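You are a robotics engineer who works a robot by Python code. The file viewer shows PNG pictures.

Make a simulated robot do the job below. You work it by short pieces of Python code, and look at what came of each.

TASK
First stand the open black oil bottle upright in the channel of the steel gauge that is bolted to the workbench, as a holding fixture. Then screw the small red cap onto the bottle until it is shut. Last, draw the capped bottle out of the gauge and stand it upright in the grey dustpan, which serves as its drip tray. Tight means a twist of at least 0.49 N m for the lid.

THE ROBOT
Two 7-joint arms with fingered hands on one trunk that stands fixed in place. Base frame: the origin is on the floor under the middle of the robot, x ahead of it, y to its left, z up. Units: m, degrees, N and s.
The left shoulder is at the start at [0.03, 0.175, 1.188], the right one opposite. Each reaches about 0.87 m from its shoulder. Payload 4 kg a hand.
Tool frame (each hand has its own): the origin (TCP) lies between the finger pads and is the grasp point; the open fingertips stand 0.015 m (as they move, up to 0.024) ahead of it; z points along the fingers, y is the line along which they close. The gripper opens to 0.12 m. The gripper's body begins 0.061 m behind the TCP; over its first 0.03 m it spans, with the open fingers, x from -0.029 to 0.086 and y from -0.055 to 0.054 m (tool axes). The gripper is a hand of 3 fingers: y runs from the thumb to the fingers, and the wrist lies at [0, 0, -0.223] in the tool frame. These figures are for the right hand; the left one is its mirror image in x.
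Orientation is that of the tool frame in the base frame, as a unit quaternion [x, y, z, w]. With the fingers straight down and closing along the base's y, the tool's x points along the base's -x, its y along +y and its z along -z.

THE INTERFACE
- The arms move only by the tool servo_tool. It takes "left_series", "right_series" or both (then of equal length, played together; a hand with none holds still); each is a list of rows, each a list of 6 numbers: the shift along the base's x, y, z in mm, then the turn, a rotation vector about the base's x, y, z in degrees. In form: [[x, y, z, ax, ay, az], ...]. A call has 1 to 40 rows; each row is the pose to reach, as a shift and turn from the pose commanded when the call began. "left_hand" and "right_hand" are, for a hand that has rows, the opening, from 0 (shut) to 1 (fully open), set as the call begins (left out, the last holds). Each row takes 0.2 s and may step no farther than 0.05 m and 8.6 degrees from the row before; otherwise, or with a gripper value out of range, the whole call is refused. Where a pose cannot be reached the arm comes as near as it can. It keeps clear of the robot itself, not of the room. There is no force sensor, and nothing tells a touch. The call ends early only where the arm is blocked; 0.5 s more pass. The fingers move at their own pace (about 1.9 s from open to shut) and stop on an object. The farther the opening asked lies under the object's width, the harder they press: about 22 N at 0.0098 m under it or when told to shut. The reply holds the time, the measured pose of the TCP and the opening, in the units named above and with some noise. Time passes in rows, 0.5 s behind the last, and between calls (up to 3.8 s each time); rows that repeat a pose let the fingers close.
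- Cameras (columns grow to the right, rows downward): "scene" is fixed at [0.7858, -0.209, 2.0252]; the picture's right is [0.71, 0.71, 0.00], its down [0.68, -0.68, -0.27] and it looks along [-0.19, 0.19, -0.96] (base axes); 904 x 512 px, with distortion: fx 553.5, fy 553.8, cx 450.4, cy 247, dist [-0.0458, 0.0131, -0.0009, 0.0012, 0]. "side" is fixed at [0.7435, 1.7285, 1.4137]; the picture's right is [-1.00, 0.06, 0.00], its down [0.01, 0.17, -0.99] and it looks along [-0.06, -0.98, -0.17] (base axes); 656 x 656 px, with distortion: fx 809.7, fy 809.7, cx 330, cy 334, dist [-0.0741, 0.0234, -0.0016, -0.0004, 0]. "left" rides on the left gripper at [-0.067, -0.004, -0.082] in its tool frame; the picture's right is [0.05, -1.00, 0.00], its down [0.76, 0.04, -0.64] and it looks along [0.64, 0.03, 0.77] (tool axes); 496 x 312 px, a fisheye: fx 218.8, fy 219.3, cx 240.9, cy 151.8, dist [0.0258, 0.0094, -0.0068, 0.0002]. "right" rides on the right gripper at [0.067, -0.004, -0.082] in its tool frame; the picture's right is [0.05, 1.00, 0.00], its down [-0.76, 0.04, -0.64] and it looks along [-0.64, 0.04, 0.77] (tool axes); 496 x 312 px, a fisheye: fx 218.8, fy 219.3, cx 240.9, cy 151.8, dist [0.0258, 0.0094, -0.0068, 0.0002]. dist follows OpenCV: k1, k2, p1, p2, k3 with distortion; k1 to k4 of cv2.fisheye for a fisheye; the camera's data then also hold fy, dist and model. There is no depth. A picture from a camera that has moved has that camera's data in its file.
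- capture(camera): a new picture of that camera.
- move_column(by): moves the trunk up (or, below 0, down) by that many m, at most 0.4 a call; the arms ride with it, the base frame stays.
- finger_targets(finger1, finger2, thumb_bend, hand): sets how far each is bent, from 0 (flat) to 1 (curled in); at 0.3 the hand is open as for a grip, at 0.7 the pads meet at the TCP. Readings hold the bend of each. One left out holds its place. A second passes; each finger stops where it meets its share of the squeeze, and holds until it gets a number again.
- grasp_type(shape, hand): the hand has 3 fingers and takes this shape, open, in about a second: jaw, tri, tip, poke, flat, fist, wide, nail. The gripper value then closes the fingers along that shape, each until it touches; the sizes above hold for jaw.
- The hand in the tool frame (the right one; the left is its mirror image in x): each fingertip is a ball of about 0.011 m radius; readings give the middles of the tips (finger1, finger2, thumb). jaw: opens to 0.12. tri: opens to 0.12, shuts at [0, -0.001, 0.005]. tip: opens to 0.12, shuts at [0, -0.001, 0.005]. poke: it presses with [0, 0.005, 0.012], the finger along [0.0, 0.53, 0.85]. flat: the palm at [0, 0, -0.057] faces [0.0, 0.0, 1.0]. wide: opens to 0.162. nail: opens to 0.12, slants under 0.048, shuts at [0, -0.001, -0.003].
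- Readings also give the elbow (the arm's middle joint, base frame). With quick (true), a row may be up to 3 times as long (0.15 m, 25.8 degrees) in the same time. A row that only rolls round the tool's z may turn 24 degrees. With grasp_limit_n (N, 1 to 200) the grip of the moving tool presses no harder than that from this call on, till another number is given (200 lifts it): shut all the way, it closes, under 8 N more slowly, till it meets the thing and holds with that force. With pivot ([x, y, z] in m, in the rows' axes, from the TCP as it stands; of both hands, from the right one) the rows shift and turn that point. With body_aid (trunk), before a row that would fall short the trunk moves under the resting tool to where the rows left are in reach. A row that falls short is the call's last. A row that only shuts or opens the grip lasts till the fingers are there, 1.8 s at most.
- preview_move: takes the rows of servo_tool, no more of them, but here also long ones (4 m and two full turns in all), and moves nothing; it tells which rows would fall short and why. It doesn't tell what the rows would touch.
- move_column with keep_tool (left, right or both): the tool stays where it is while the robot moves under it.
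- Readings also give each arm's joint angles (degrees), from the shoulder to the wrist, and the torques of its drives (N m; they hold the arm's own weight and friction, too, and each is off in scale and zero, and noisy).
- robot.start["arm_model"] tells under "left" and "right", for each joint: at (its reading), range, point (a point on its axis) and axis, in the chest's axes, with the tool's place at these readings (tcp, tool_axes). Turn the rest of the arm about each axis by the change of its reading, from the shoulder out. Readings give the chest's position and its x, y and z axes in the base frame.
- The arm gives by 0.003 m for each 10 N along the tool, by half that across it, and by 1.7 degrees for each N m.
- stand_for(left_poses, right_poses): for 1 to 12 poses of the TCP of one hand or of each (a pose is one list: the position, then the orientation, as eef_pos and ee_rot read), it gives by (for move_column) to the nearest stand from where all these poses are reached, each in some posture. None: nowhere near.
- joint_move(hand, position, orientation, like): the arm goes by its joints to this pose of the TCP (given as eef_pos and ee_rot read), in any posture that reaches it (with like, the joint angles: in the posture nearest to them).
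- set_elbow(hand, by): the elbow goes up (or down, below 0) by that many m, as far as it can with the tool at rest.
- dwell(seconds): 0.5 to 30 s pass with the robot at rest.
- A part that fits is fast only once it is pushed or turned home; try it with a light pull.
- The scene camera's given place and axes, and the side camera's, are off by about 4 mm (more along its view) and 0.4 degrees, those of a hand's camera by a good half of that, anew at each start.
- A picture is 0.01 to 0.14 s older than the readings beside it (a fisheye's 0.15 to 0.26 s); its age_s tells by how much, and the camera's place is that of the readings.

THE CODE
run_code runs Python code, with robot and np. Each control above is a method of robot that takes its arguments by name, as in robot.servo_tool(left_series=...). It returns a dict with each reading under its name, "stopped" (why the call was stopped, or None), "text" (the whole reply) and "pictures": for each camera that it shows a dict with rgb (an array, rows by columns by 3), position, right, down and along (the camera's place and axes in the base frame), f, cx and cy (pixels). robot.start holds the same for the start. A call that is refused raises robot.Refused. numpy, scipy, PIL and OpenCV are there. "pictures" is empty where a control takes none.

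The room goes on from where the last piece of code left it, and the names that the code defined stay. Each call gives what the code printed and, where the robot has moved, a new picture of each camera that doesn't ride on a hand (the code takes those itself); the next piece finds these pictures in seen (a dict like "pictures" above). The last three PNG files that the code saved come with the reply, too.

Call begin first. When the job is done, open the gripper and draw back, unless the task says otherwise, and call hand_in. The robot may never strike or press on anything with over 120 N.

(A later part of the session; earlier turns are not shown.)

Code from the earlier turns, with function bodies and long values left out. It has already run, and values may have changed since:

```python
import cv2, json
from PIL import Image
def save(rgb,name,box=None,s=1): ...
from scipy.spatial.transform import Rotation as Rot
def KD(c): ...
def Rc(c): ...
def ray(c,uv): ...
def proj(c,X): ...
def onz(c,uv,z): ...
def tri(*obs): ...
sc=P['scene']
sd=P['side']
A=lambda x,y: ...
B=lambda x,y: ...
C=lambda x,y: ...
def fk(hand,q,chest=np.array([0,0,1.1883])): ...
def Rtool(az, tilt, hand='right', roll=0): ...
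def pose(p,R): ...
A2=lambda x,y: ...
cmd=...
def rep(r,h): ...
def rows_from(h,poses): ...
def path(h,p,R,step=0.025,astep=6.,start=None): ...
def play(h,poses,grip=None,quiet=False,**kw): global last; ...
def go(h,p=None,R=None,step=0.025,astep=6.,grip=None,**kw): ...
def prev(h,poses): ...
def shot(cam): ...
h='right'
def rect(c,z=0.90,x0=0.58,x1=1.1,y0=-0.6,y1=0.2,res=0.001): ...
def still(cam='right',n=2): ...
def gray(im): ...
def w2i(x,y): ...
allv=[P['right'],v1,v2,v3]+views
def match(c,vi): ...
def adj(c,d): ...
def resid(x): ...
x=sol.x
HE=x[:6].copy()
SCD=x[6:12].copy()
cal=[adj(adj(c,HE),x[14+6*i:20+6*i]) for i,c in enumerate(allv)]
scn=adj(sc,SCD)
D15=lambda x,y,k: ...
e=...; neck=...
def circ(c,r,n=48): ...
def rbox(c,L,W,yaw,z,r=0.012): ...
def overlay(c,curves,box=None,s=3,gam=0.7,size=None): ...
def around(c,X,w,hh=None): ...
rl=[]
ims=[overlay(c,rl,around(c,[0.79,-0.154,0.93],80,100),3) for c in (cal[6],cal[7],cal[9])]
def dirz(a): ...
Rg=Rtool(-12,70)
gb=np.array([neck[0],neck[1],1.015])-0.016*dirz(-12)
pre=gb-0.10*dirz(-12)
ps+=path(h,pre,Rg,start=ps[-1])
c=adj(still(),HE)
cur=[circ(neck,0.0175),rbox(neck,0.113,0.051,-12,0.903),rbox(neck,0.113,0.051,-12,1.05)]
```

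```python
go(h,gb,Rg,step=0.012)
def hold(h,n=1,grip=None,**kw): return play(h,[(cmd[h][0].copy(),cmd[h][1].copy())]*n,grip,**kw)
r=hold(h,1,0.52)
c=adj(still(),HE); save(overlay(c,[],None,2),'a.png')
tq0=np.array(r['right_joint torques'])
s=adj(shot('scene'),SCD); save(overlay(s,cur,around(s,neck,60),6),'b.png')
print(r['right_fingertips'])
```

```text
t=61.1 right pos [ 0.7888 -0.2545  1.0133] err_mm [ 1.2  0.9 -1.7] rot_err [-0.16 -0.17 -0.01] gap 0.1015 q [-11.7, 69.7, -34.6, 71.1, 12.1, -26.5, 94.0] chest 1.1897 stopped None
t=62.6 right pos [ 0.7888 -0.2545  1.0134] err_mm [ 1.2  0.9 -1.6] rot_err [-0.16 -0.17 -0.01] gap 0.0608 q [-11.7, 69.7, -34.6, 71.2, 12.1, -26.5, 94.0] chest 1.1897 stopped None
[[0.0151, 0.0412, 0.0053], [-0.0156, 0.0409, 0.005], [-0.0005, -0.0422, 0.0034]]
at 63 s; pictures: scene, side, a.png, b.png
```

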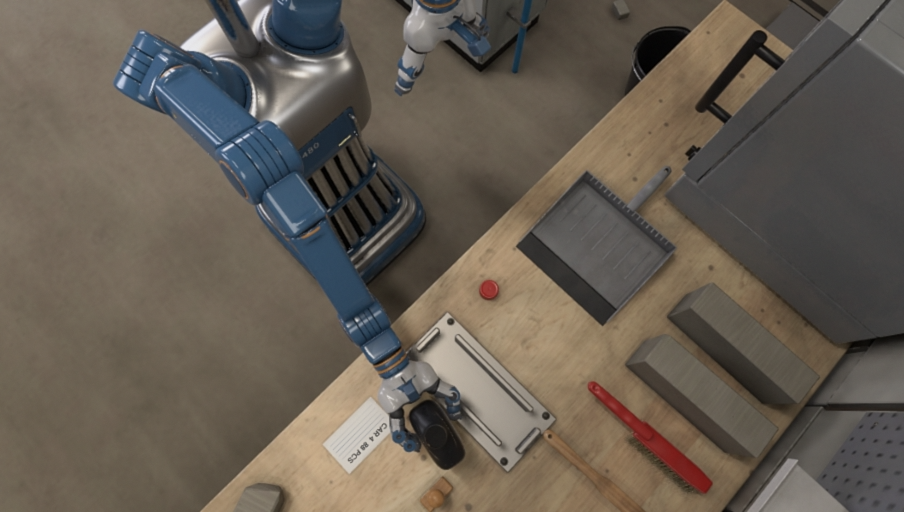

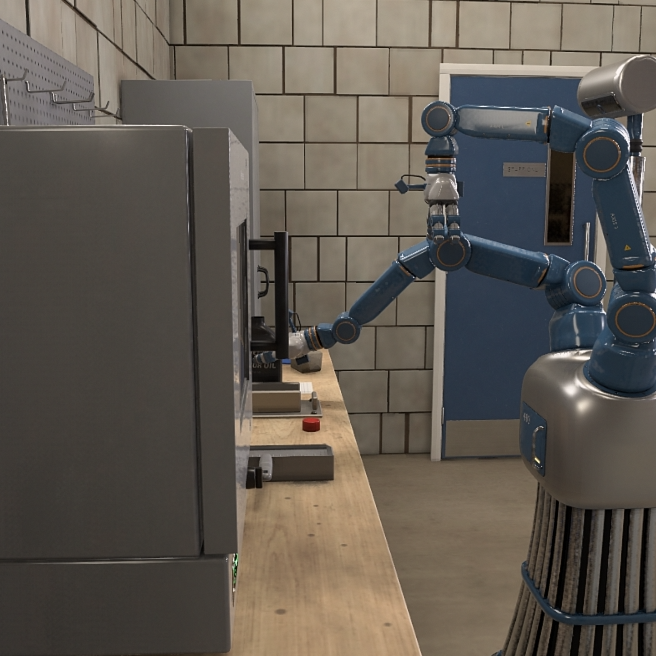

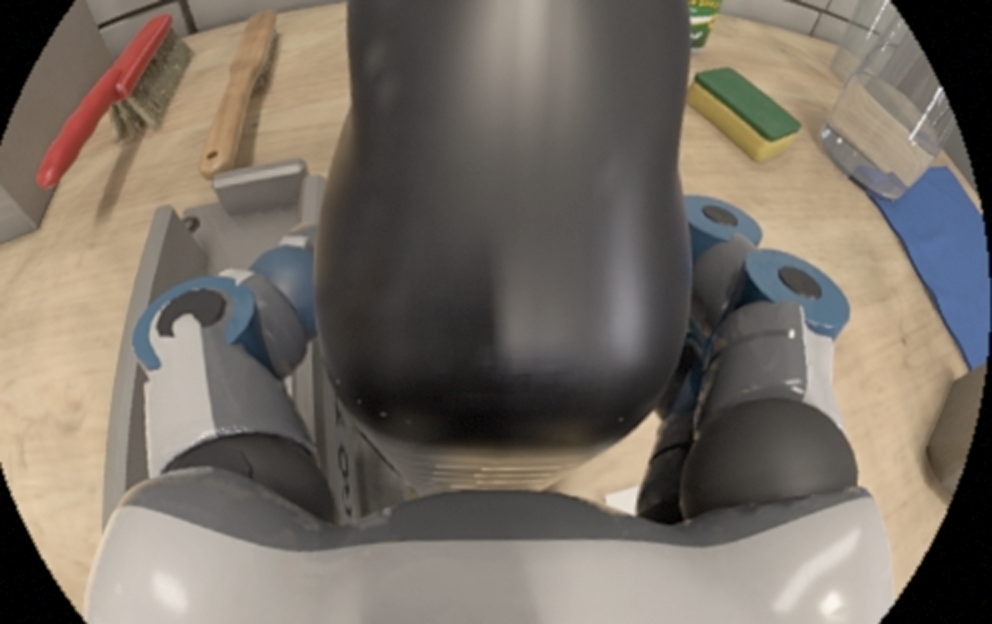

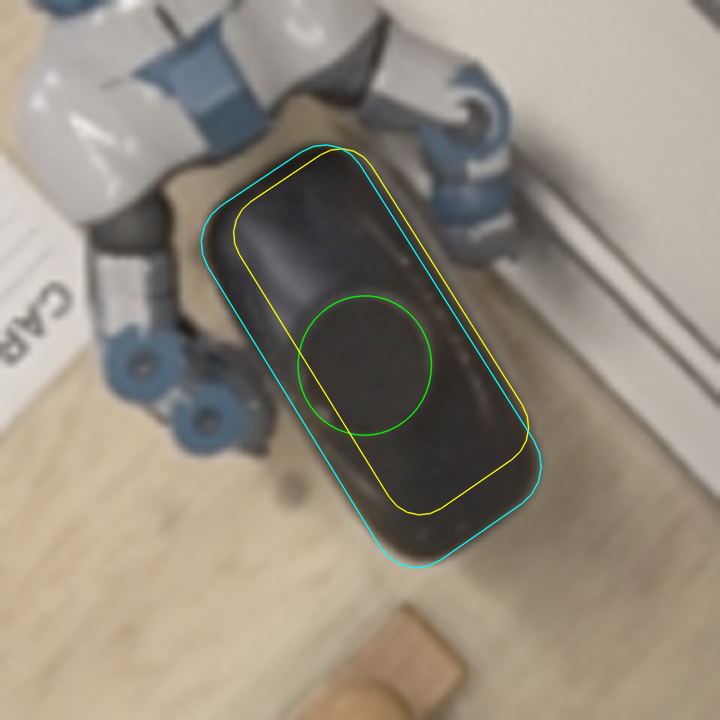

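```python
gb=gb+0.003*dirz(-12); go(h,gb,Rg)
r=hold(h,3,0.0,grasp_limit_n=6)
r=hold(h,3,0.0,grasp_limit_n=200)
print(r['right_fingertips'],r['right_joint torques'])
c0=adj(still(),HE)
r=go(h,gb+[0,0,0.015],Rg,step=0.004)
print(r['right_fingertips'],r['right_joint torques'])
c=adj(still(),HE); save(np.hstack([overlay(c0,[],None,1.5),overlay(c,[],None,1.5)]),'a.png')
s=adj(shot('scene'),SCD); save(overlay(s,[k+[0,0,0.015] for k in cur],around(s,neck,60),6),'b.png')
```

```text
t=64.1 right pos [ 0.7926 -0.2559  1.0147] err_mm [ 2.1  0.2 -0.3] rot_err [-0.16 -0.17 -0.01] gap 0.062 q [-11.3, 70.1, -34.5, 69.8, 12.1, -25.8, 93.9] chest 1.1897 stopped None
t=65.5 right pos [ 0.7929 -0.2558  1.0146] err_mm [ 2.4  0.3 -0.4] rot_err [-0.16 -0.17 -0.01] gap 0.0542 q [-11.3, 70.2, -34.5, 69.7, 12.2, -25.7, 93.9] chest 1.1897 stopped None
t=66.2 right pos [ 0.793  -0.2557  1.0144] err_mm [ 2.5  0.4 -0.6] rot_err [-0.13 -0.18  0.15] gap 0.0523 q [-11.3, 70.2, -34.6, 69.7, 12.3, -25.7, 93.8] chest 1.1897 stopped None
[[0.0147, 0.0367, 0.004], [-0.0148, 0.0357, 0.0037], [-0.0002, -0.0369, 0.0022]] [-7.6, -18.43, -1.93, -5.92, 0.11, -1.24, 0.06]
t=68.0 right pos [ 0.791  -0.2553  1.0281] err_mm [ 0.5  0.8 -1.9] rot_err [-0.21 -0.07  0.08] gap 0.0525 q [-11.9, 68.1, -34.5, 71.1, 11.9, -25.0, 93.4] chest 1.1897 stopped None
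[[0.0134, 0.0375, 0.0039], [-0.0166, 0.0362, 0.0034], [0.0, -0.0368, 0.0024]] [-8.75, -22.2, -1.64, -9.04, 0.01, -2.57, 0.08]
at 68 s; pictures: scene, side, a.png, b.png
```

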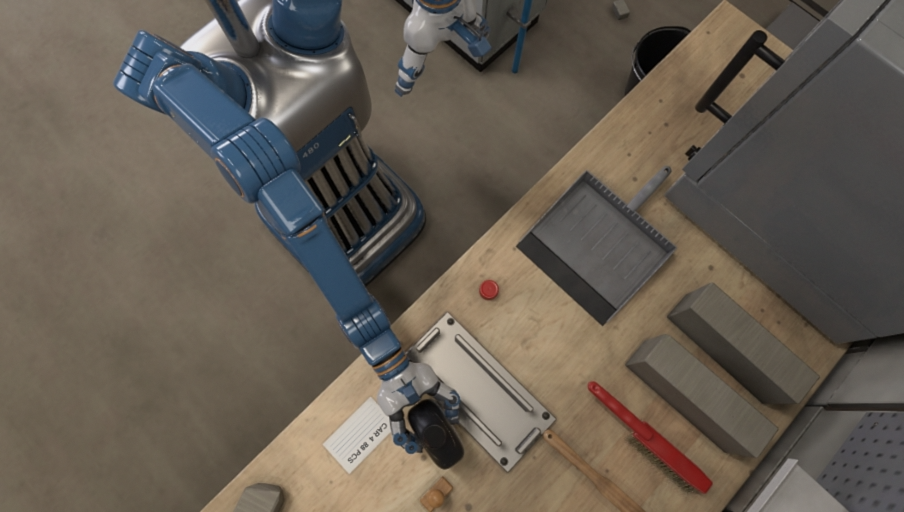

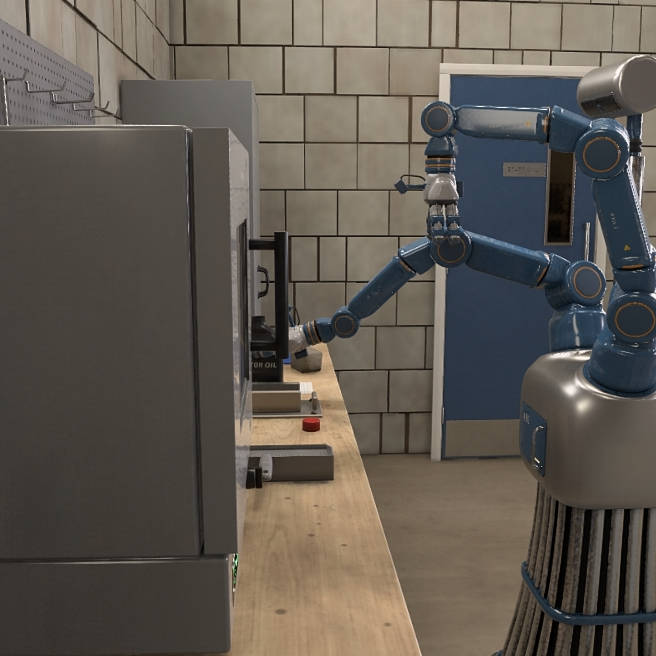

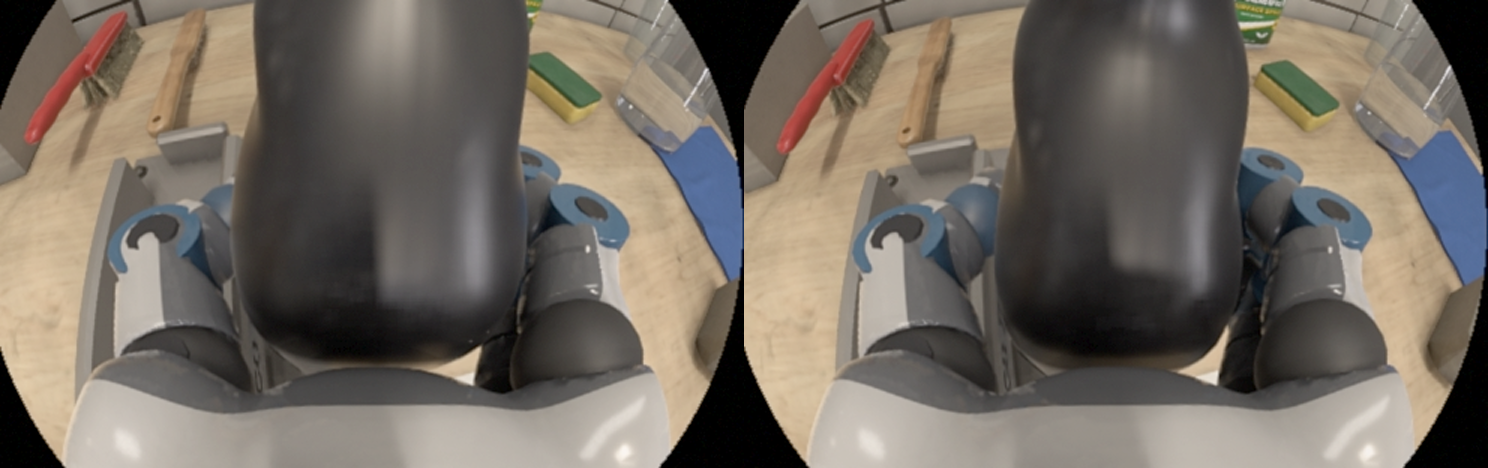

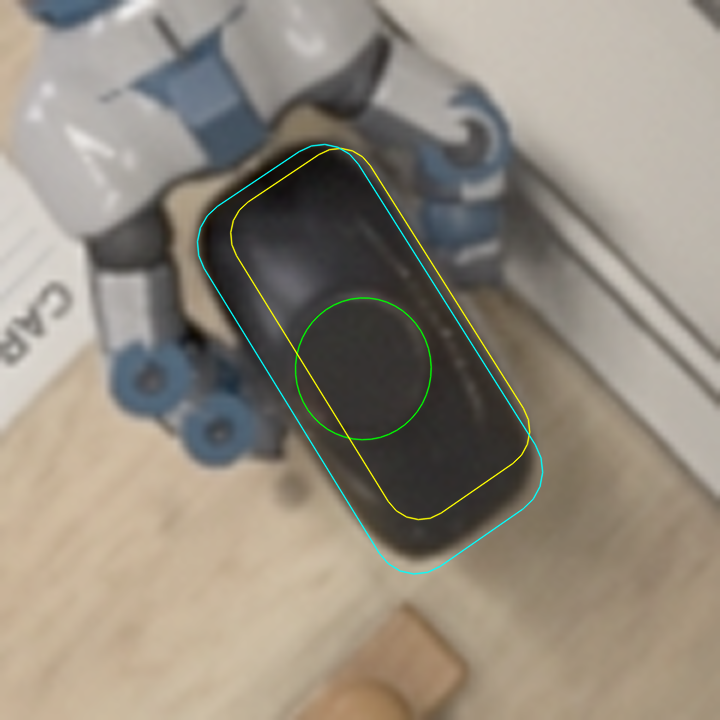

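```python
s2=shot('side')
box=(235,295,325,395)
save(np.hstack([overlay(sd,[],box,8),overlay(s2,[],box,8)]),'a.png')
r=robot.dwell(seconds=1.0); print(r['text'])
c2=adj(still(),HE); save(np.hstack([overlay(c,[],None,1.5),overlay(c2,[],None,1.5)]),'b.png')
```

```text
clock: 69.5
left_eef_pos: [0.4292, 0.1292, 1.3316]
left_ee_rot: [0.0, 1.0, 0.0, -0.001]
left_finger_gap: 0.12
left_shape: jaw
left_bend: [0.3, 0.3, 0.3]
left_fingertips: [[-0.0148, 0.0705, 0.0043], [0.0155, 0.0715, 0.005], [0.0009, -0.0721, 0.003]]
left_joint angles: [-25.1, 15.5, -2.8, 78.2, -17.8, 94.0, 112.3]
left_joint torques: [-3.64, -7.96, 2.47, -5.59, 0.1, 0.02, -0.06]
left_elbow: [0.1428, 0.2344, 1.5025]
right_eef_pos: [0.7913, -0.2553, 1.028]
right_ee_rot: [0.814, -0.084, 0.572, 0.06]
right_finger_gap: 0.0524
right_shape: jaw
right_bend: [0.53, 0.53, 0.53]
right_fingertips: [[0.0134, 0.0375, 0.0039], [-0.0166, 0.0362, 0.0034], [0.0, -0.0368, 0.0024]]
right_joint angles: [-11.9, 68.1, -34.4, 71.1, 11.8, -25.0, 93.5]
right_joint torques: [-9.18, -21.44, -1.68, -8.46, 0.05, -2.48, 0.06]
right_elbow: [0.3483, -0.1637, 1.2971]
trunk travel left (down, up): [-0.25, 0.29]
chest position: [0.0008, 0.0004, 1.189]
chest axes: [[1.0, 0.0, -0.001], [0.0, 1.0, 0.0001], [0.001, -0.0001, 1.0]]
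at 70 s; pictures: scene, side, a.png, b.png
```

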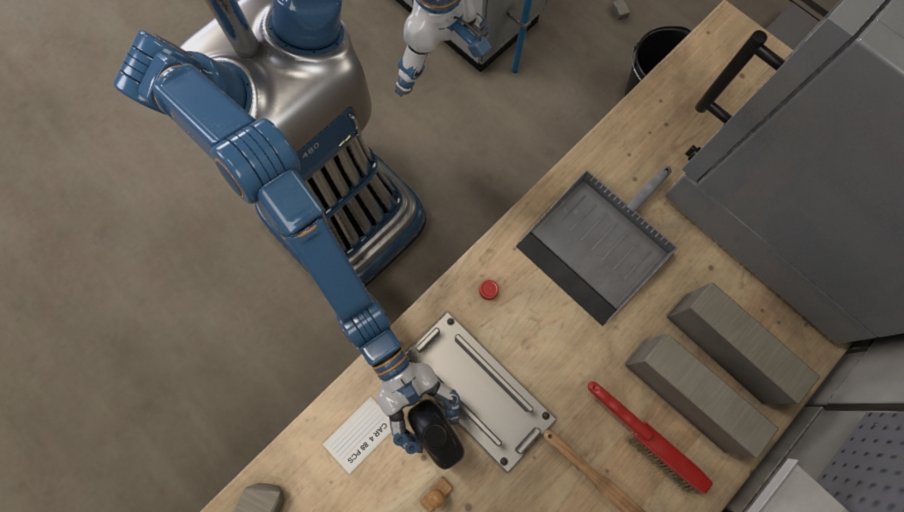

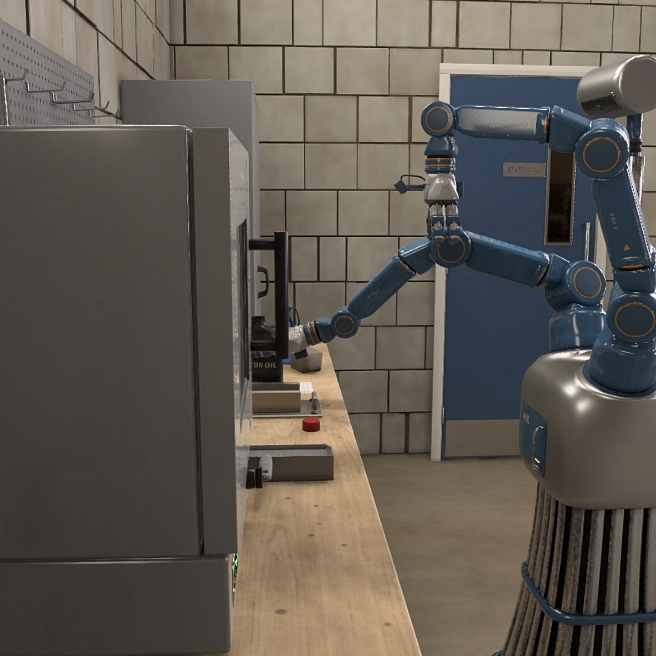

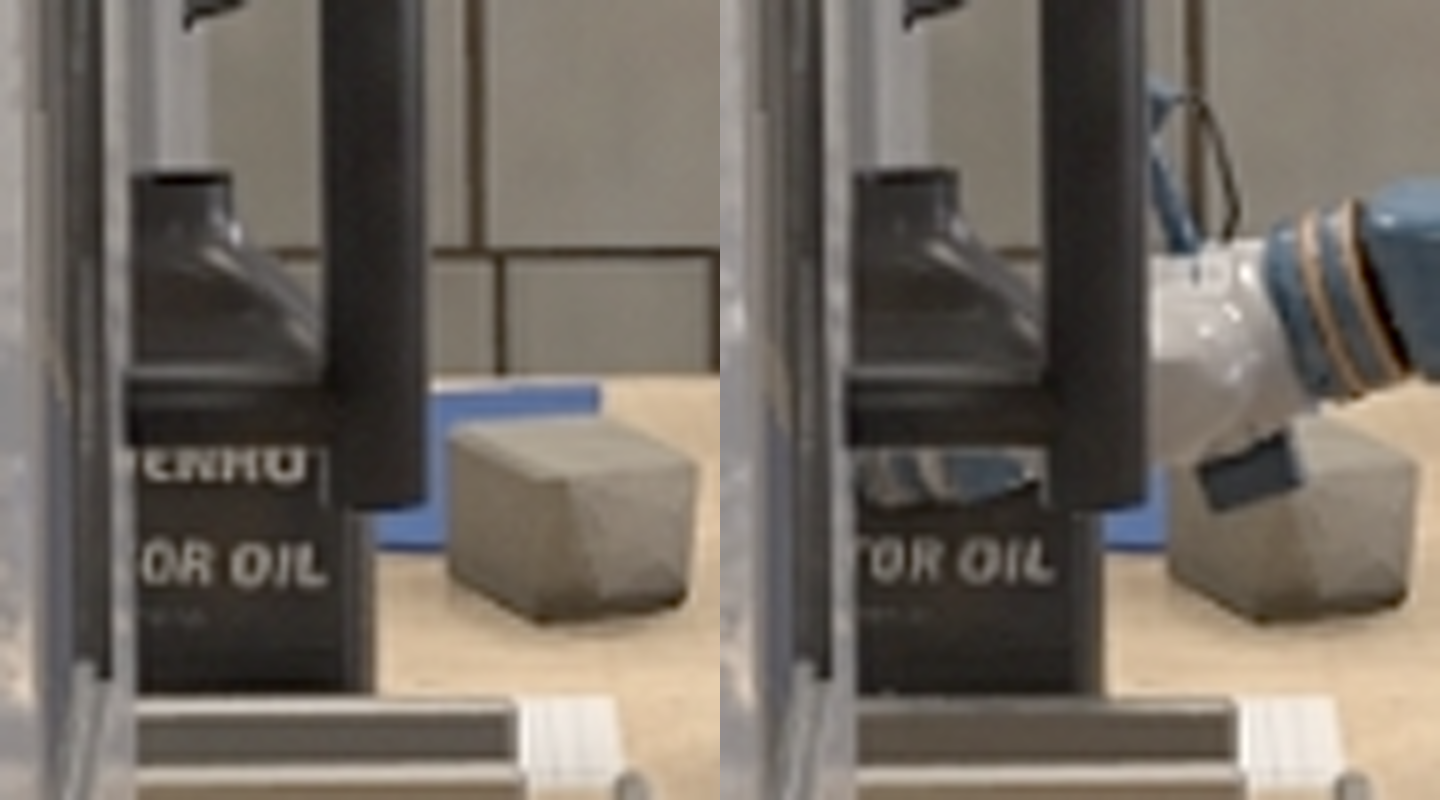

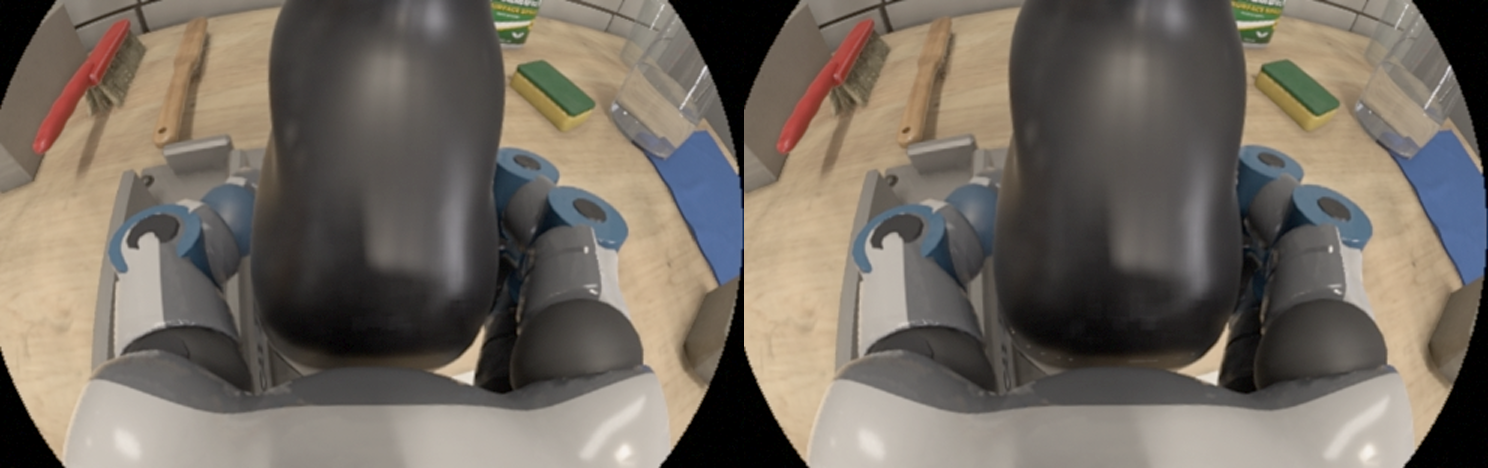

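```python
go(h,cmd[h][0]-[0,0,0.004],Rg,step=0.004)
r=hold(h,1,0.54,grasp_limit_n=200)
r=go(h,gb,Rg,step=0.006); print(r['right_joint torques'])
r=hold(h,6,0.0); print(r['text'])
r=robot.dwell(seconds=1.0); print(r['right_finger_gap'],r['right_bend'],r['right_fingertips'],r['right_joint torques'])
c0=adj(still(),HE)
for dz in (0.003,0.006,0.010):
    r=go(h,gb+[0,0,dz],Rg,step=0.003); print(r['right_fingertips'],r['right_joint torques'])
c=adj(still(),HE); save(np.hstack([overlay(c0,[],None,1.5),overlay(c,[],None,1.5)]),'a.png')
s2=shot('side')
save(np.hstack([overlay(sd,[],box,8),overlay(s2,[],box,8)]),'b.png')
```

```text
t=70.6 right pos [ 0.7901 -0.2552  1.0271] err_mm [-0.4  0.9  1.1] rot_err [ 0.04 -0.36  0.28] gap 0.052 q [-11.8, 68.3, -34.3, 71.0, 11.9, -25.4, 93.5] chest 1.1894 stopped None
t=71.7 right pos [ 0.7909 -0.256   1.0267] err_mm [0.4 0.1 0.7] rot_err [-0.15 -0.34  0.15] gap 0.0642 q [-11.7, 68.4, -34.4, 71.0, 11.8, -25.3, 93.4] chest 1.1893 stopped None
t=72.6 right pos [ 0.7901 -0.2566  1.0151] err_mm [-0.4 -0.5  0.1] rot_err [-0.13 -0.18  0.15] gap 0.0646 q [-11.0, 69.7, -34.0, 70.3, 12.1, -26.0, 93.3] chest 1.1893 stopped None
[-7.72, -18.01, -1.29, -6.18, 0.04, -1.38, 0.1]
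t=74.4 right pos [ 0.7908 -0.2558  1.0141] err_mm [ 0.3  0.3 -0.9] rot_err [-0.13 -0.18  0.15] gap 0.0521 q [-11.1, 69.7, -34.1, 70.1, 12.2, -25.9, 93.3] chest 1.1893 stopped None
clock: 74.4
left_eef_pos: [0.4289, 0.1293, 1.3317]
left_ee_rot: [0.0, 1.0, 0.0, -0.001]
left_finger_gap: 0.12
left_shape: jaw
left_bend: [0.3, 0.3, 0.3]
left_fingertips: [[-0.0148, 0.0705, 0.0043], [0.0155, 0.0715, 0.005], [0.0009, -0.0721, 0.003]]
left_joint angles: [-25.1, 15.5, -2.8, 78.2, -17.8, 94.0, 112.3]
left_joint torques: [-3.63, -8.02, 2.45, -5.44, 0.1, 0.05, -0.05]
left_elbow: [0.1428, 0.2344, 1.5025]
right_eef_pos: [0.7908, -0.2558, 1.0141]
right_ee_rot: [0.814, -0.084, 0.572, 0.06]
right_finger_gap: 0.0521
right_shape: jaw
right_bend: [0.53, 0.53, 0.52]
right_fingertips: [[0.0156, 0.0368, 0.0043], [-0.016, 0.0355, 0.0039], [-0.0005, -0.0366, 0.0031]]
right_joint angles: [-11.1, 69.7, -34.1, 70.1, 12.2, -25.9, 93.3]
right_joint torques: [-7.55, -18.2, -0.93, -5.62, 0.05, -1.21, -0.01]
right_elbow: [0.3516, -0.1647, 1.2878]
right joints allow a turn about the tool's z of: [230.0, -360.0]
trunk travel left (down, up): [-0.25, 0.29]
chest position: [0.0006, 0.0008, 1.1893]
chest axes: [[1.0, 0.0, -0.0007], [0.0, 1.0, 0.0], [0.0007, 0.0, 1.0]]
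0.0521 [0.53, 0.53, 0.52] [[0.0156, 0.0368, 0.0043], [-0.016, 0.0355, 0.0039], [-0.0005, -0.0366, 0.0031]] [-7.36, -18.24, -1.13, -5.38, 0.1, -1.2, -0.01]
t=76.5 right pos [ 0.7906 -0.2563  1.015 ] err_mm [ 0.1 -0.2 -3. ] rot_err [-0.1   0.07  0.15] gap 0.0521 q [-11.2, 69.4, -34.0, 70.5, 12.1, -25.8, 93.2] chest 1.1903 stopped None
[[0.0156, 0.0368, 0.0043], [-0.016, 0.0355, 0.0039], [-0.0005, -0.0366, 0.0031]] [-9.78, -21.84, -1.69, -8.0, 0.05, -2.36, 0.03]
t=77.2 right pos [ 0.7918 -0.2549  1.0188] err_mm [ 1.3  1.2 -2.2] rot_err [-0.1   0.07  0.15] gap 0.0522 q [-11.3, 69.1, -34.1, 70.5, 12.2, -25.4, 93.1] chest 1.1903 stopped None
[[0.0145, 0.0376, 0.0055], [-0.0168, 0.0352, 0.0034], [-0.0005, -0.0366, 0.0031]] [-10.24, -23.98, -1.88, -10.21, 0.05, -3.13, 0.09]
t=78.1 right pos [ 0.7917 -0.2555  1.0233] err_mm [ 1.2  0.6 -1.7] rot_err [-0.11 -0.02  0.16] gap 0.0524 q [-11.5, 68.6, -34.1, 70.7, 12.2, -25.2, 92.9] chest 1.1903 stopped None
[[0.0145, 0.0376, 0.0055], [-0.016, 0.036, 0.0033], [-0.0005, -0.0366, 0.0031]] [-10.14, -24.02, -1.27, -10.07, 0.05, -3.41, 0.1]
at 79 s; pictures: scene, side, a.png, b.png
```

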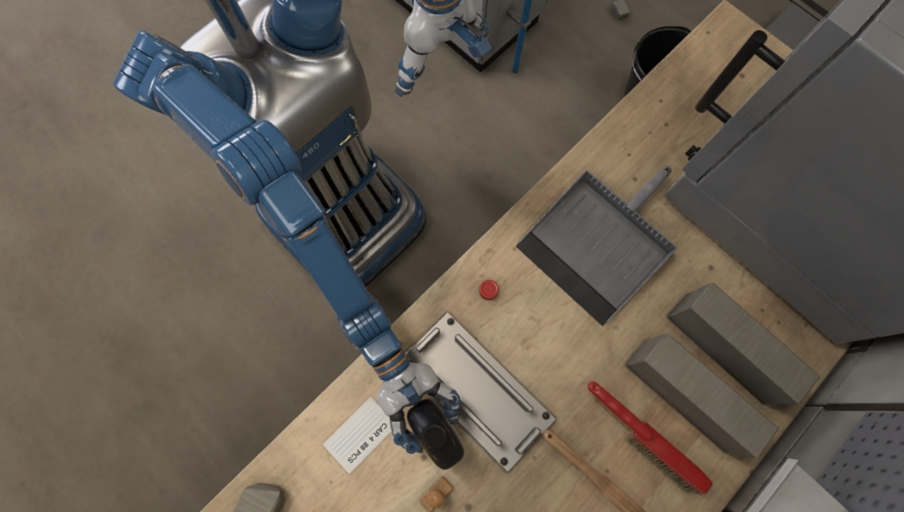

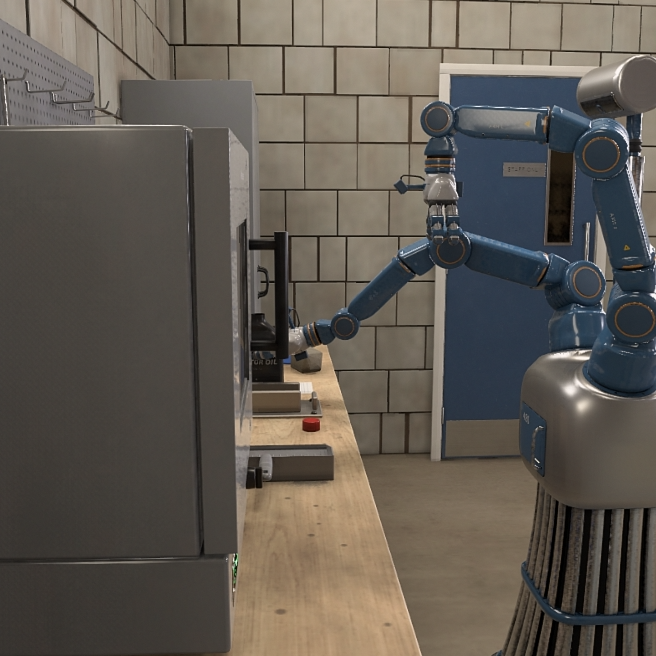

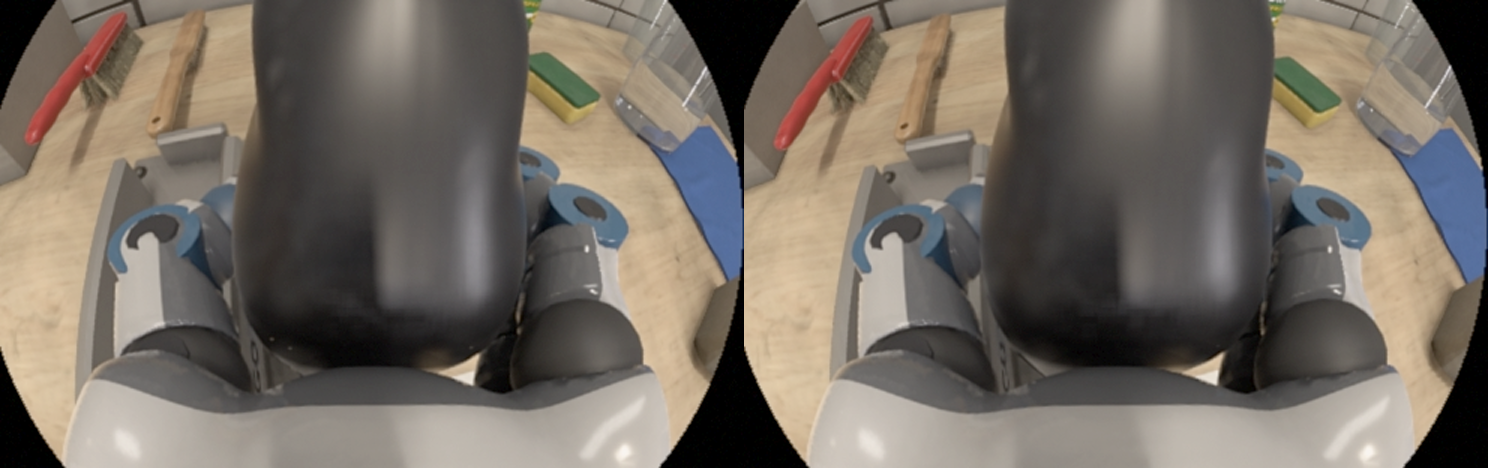

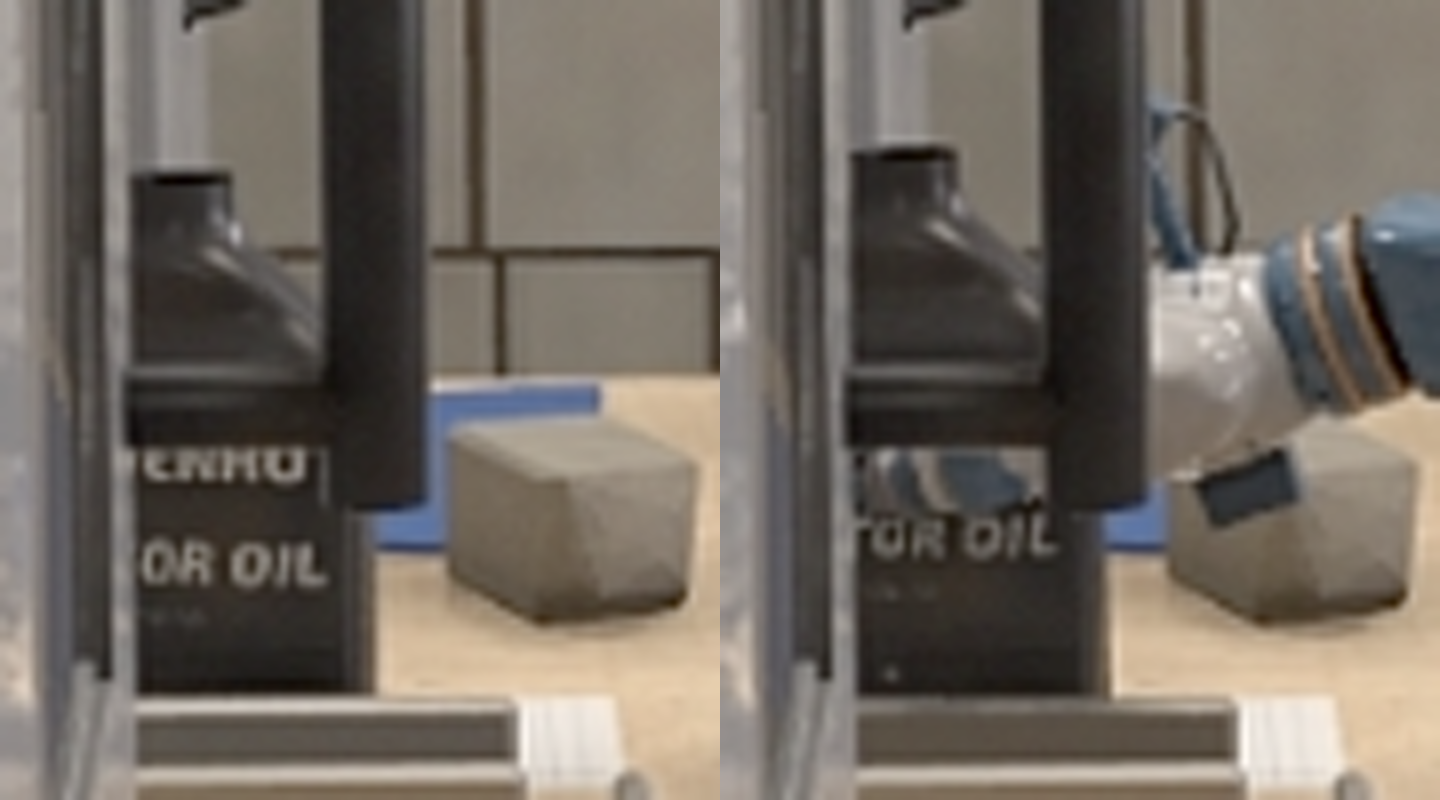

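```python
robot.dwell(seconds=2.0)
c1=adj(still(),HE)
r=go(h,gb+[0,0,0.04],Rg,step=0.008); print(r['right_joint torques'])
c2=adj(still(),HE)
save(np.hstack([overlay(c,[],(130,0,380,312),2),overlay(c1,[],(130,0,380,312),2),overlay(c2,[],(130,0,380,312),2)]),'a.png')
s3=shot('side'); box=(235,280,325,395)
save(np.hstack([overlay(s2,[],box,8),overlay(s3,[],box,8)]),'b.png')
```

```text
t=83.3 right pos [ 0.7904 -0.256   1.056 ] err_mm [-0.1  0.1  1. ] rot_err [-0.03 -0.09  0.21] gap 0.0524 q [-13.2, 64.5, -34.3, 72.9, 12.2, -23.2, 91.7] chest 1.1903 stopped None
[-10.48, -23.09, -2.0, -9.83, 0.06, -3.18, 0.01]
at 84 s; pictures: scene, side, a.png, b.png
```

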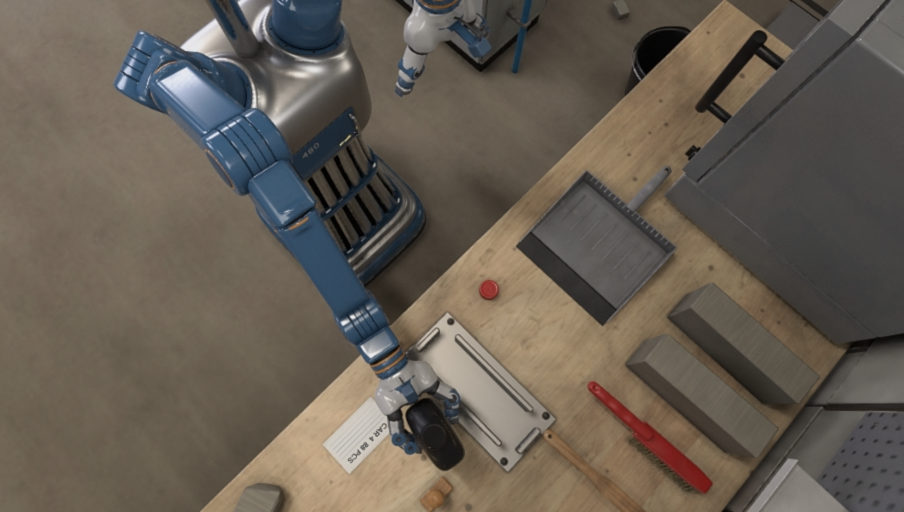

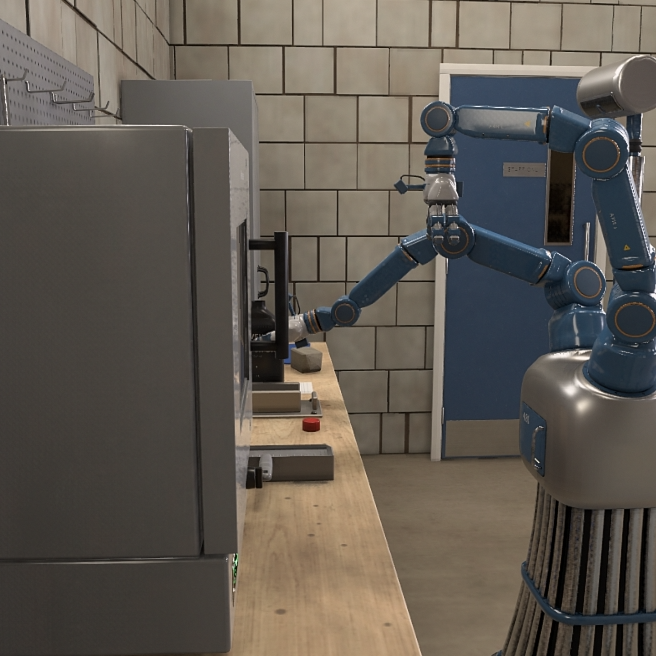

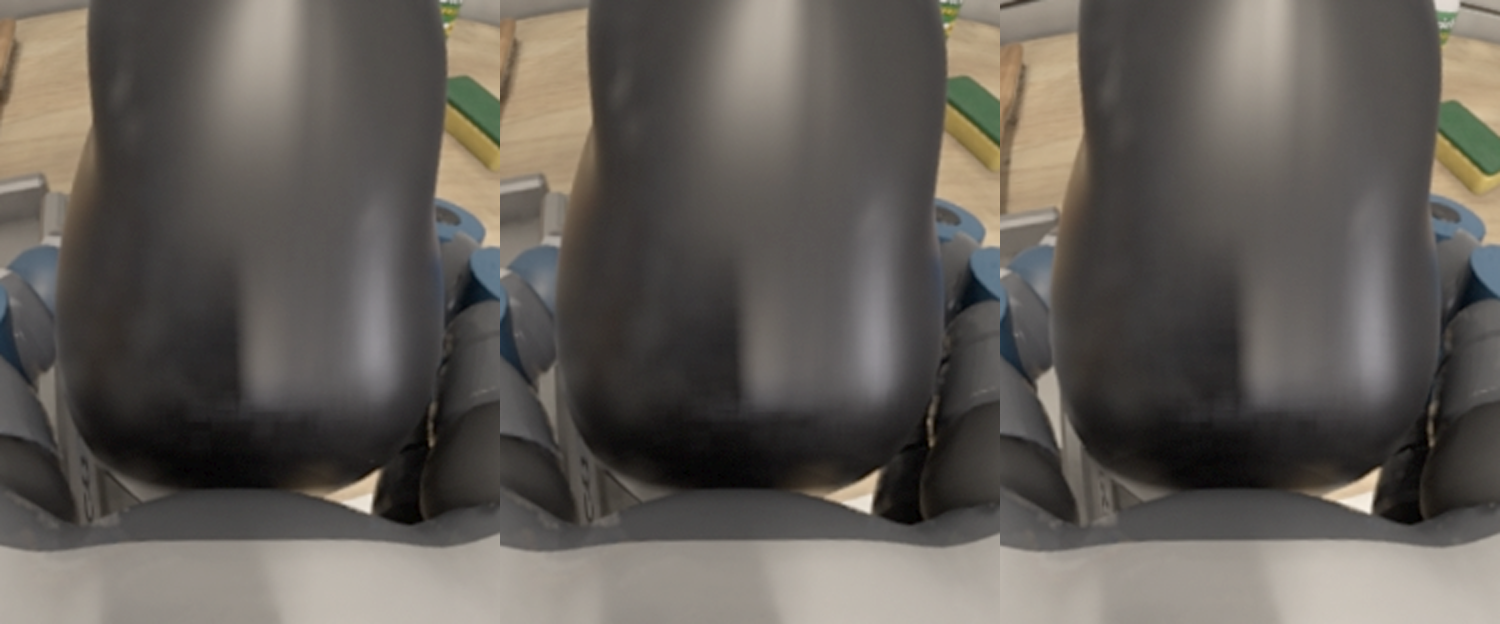

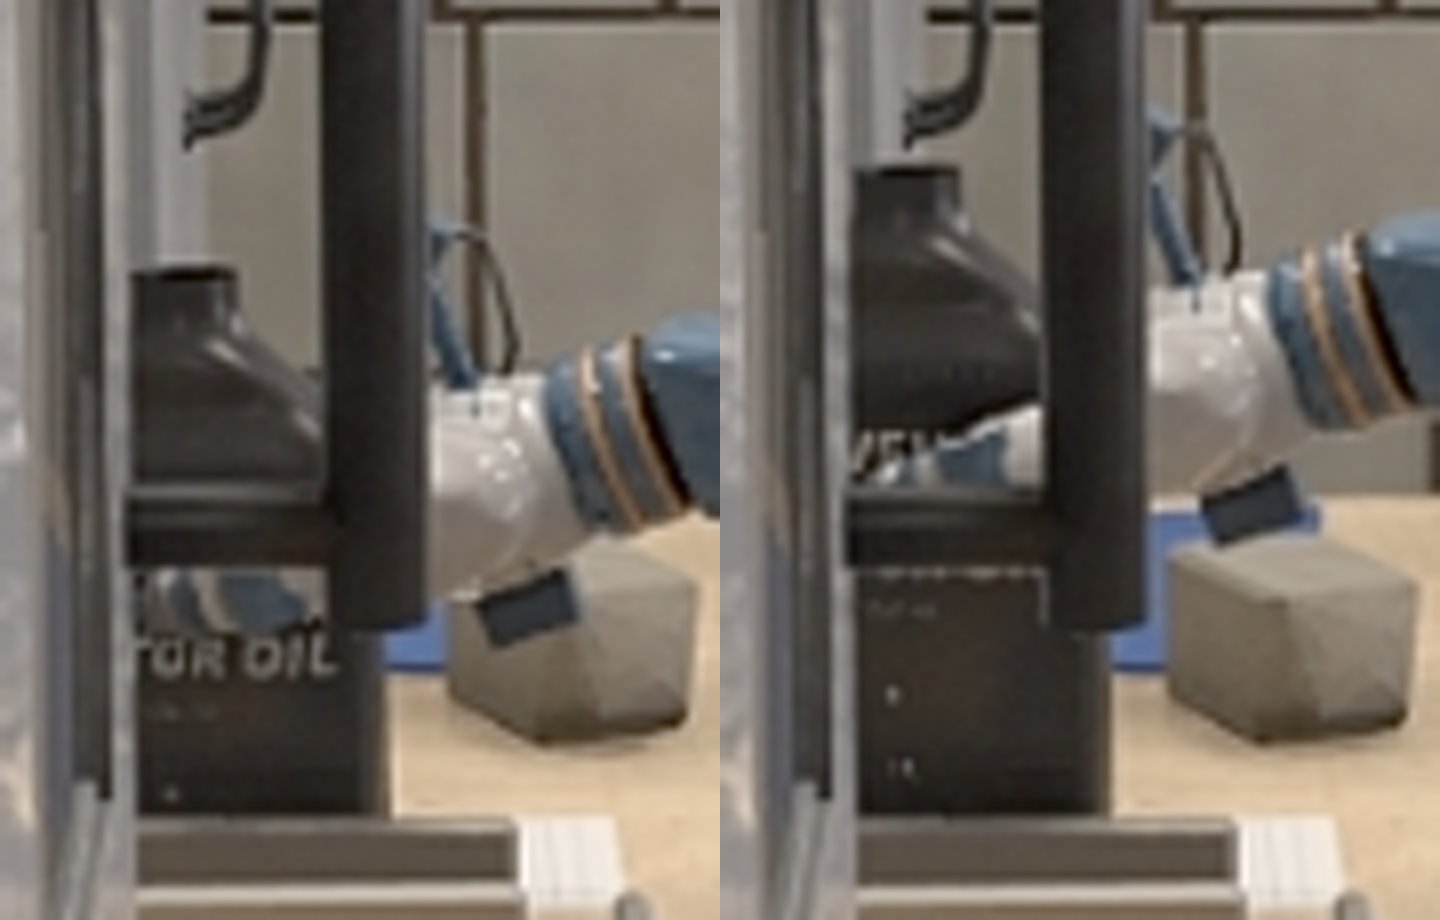

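```python
go(h,gb+[0,0,0.08],Rg,step=0.01)
Rp=Rtool(0,70)
go(h,[0.7445,-0.1515,1.095],Rp,step=0.01,astep=1.5)
robot.dwell(seconds=0.5)
s=adj(shot('scene'),SCD); s3=shot('side')
def bcur(n,yaw): 
    n=np.array(n);return [circ(n,0.0175),rbox(n,0.113,0.052,yaw,n[2]-0.207),rbox(n,0.113,0.052,yaw,n[2]-0.06)]
rl=[[[0.70,y,0.955],[0.903,y,0.955]] for y in (-0.1125,-0.1905)]
n0=np.array([0.755,-0.1515,1.188])
save(overlay(s,bcur(n0,0)+rl,around(s,n0,70),6),'a.png')
save(overlay(s3,bcur(n0,0),(235,260,345,430),6),'b.png')
c=adj(still(),HE); save(overlay(c,rl,None,2),'c.png')
```

```text
t=85.4 right pos [ 0.7892 -0.2562  1.095 ] err_mm [-1.3 -0.1  0. ] rot_err [-0.02 -0.03  0.22] gap 0.0524 q [-15.9, 60.6, -36.6, 73.6, 11.4, -19.2, 92.5] chest 1.1871 stopped None
t=88.7 right pos [ 0.7444 -0.1506  1.0948] err_mm [-0.1  0.9 -0.2] rot_err [ 0.23  0.04 -0.12] gap 0.0524 q [-22.5, 54.2, -30.7, 89.8, 3.1, -28.6, 92.8] chest 1.1871 stopped None
at 90 s; pictures: scene, side, a.png, b.png, c.png
```

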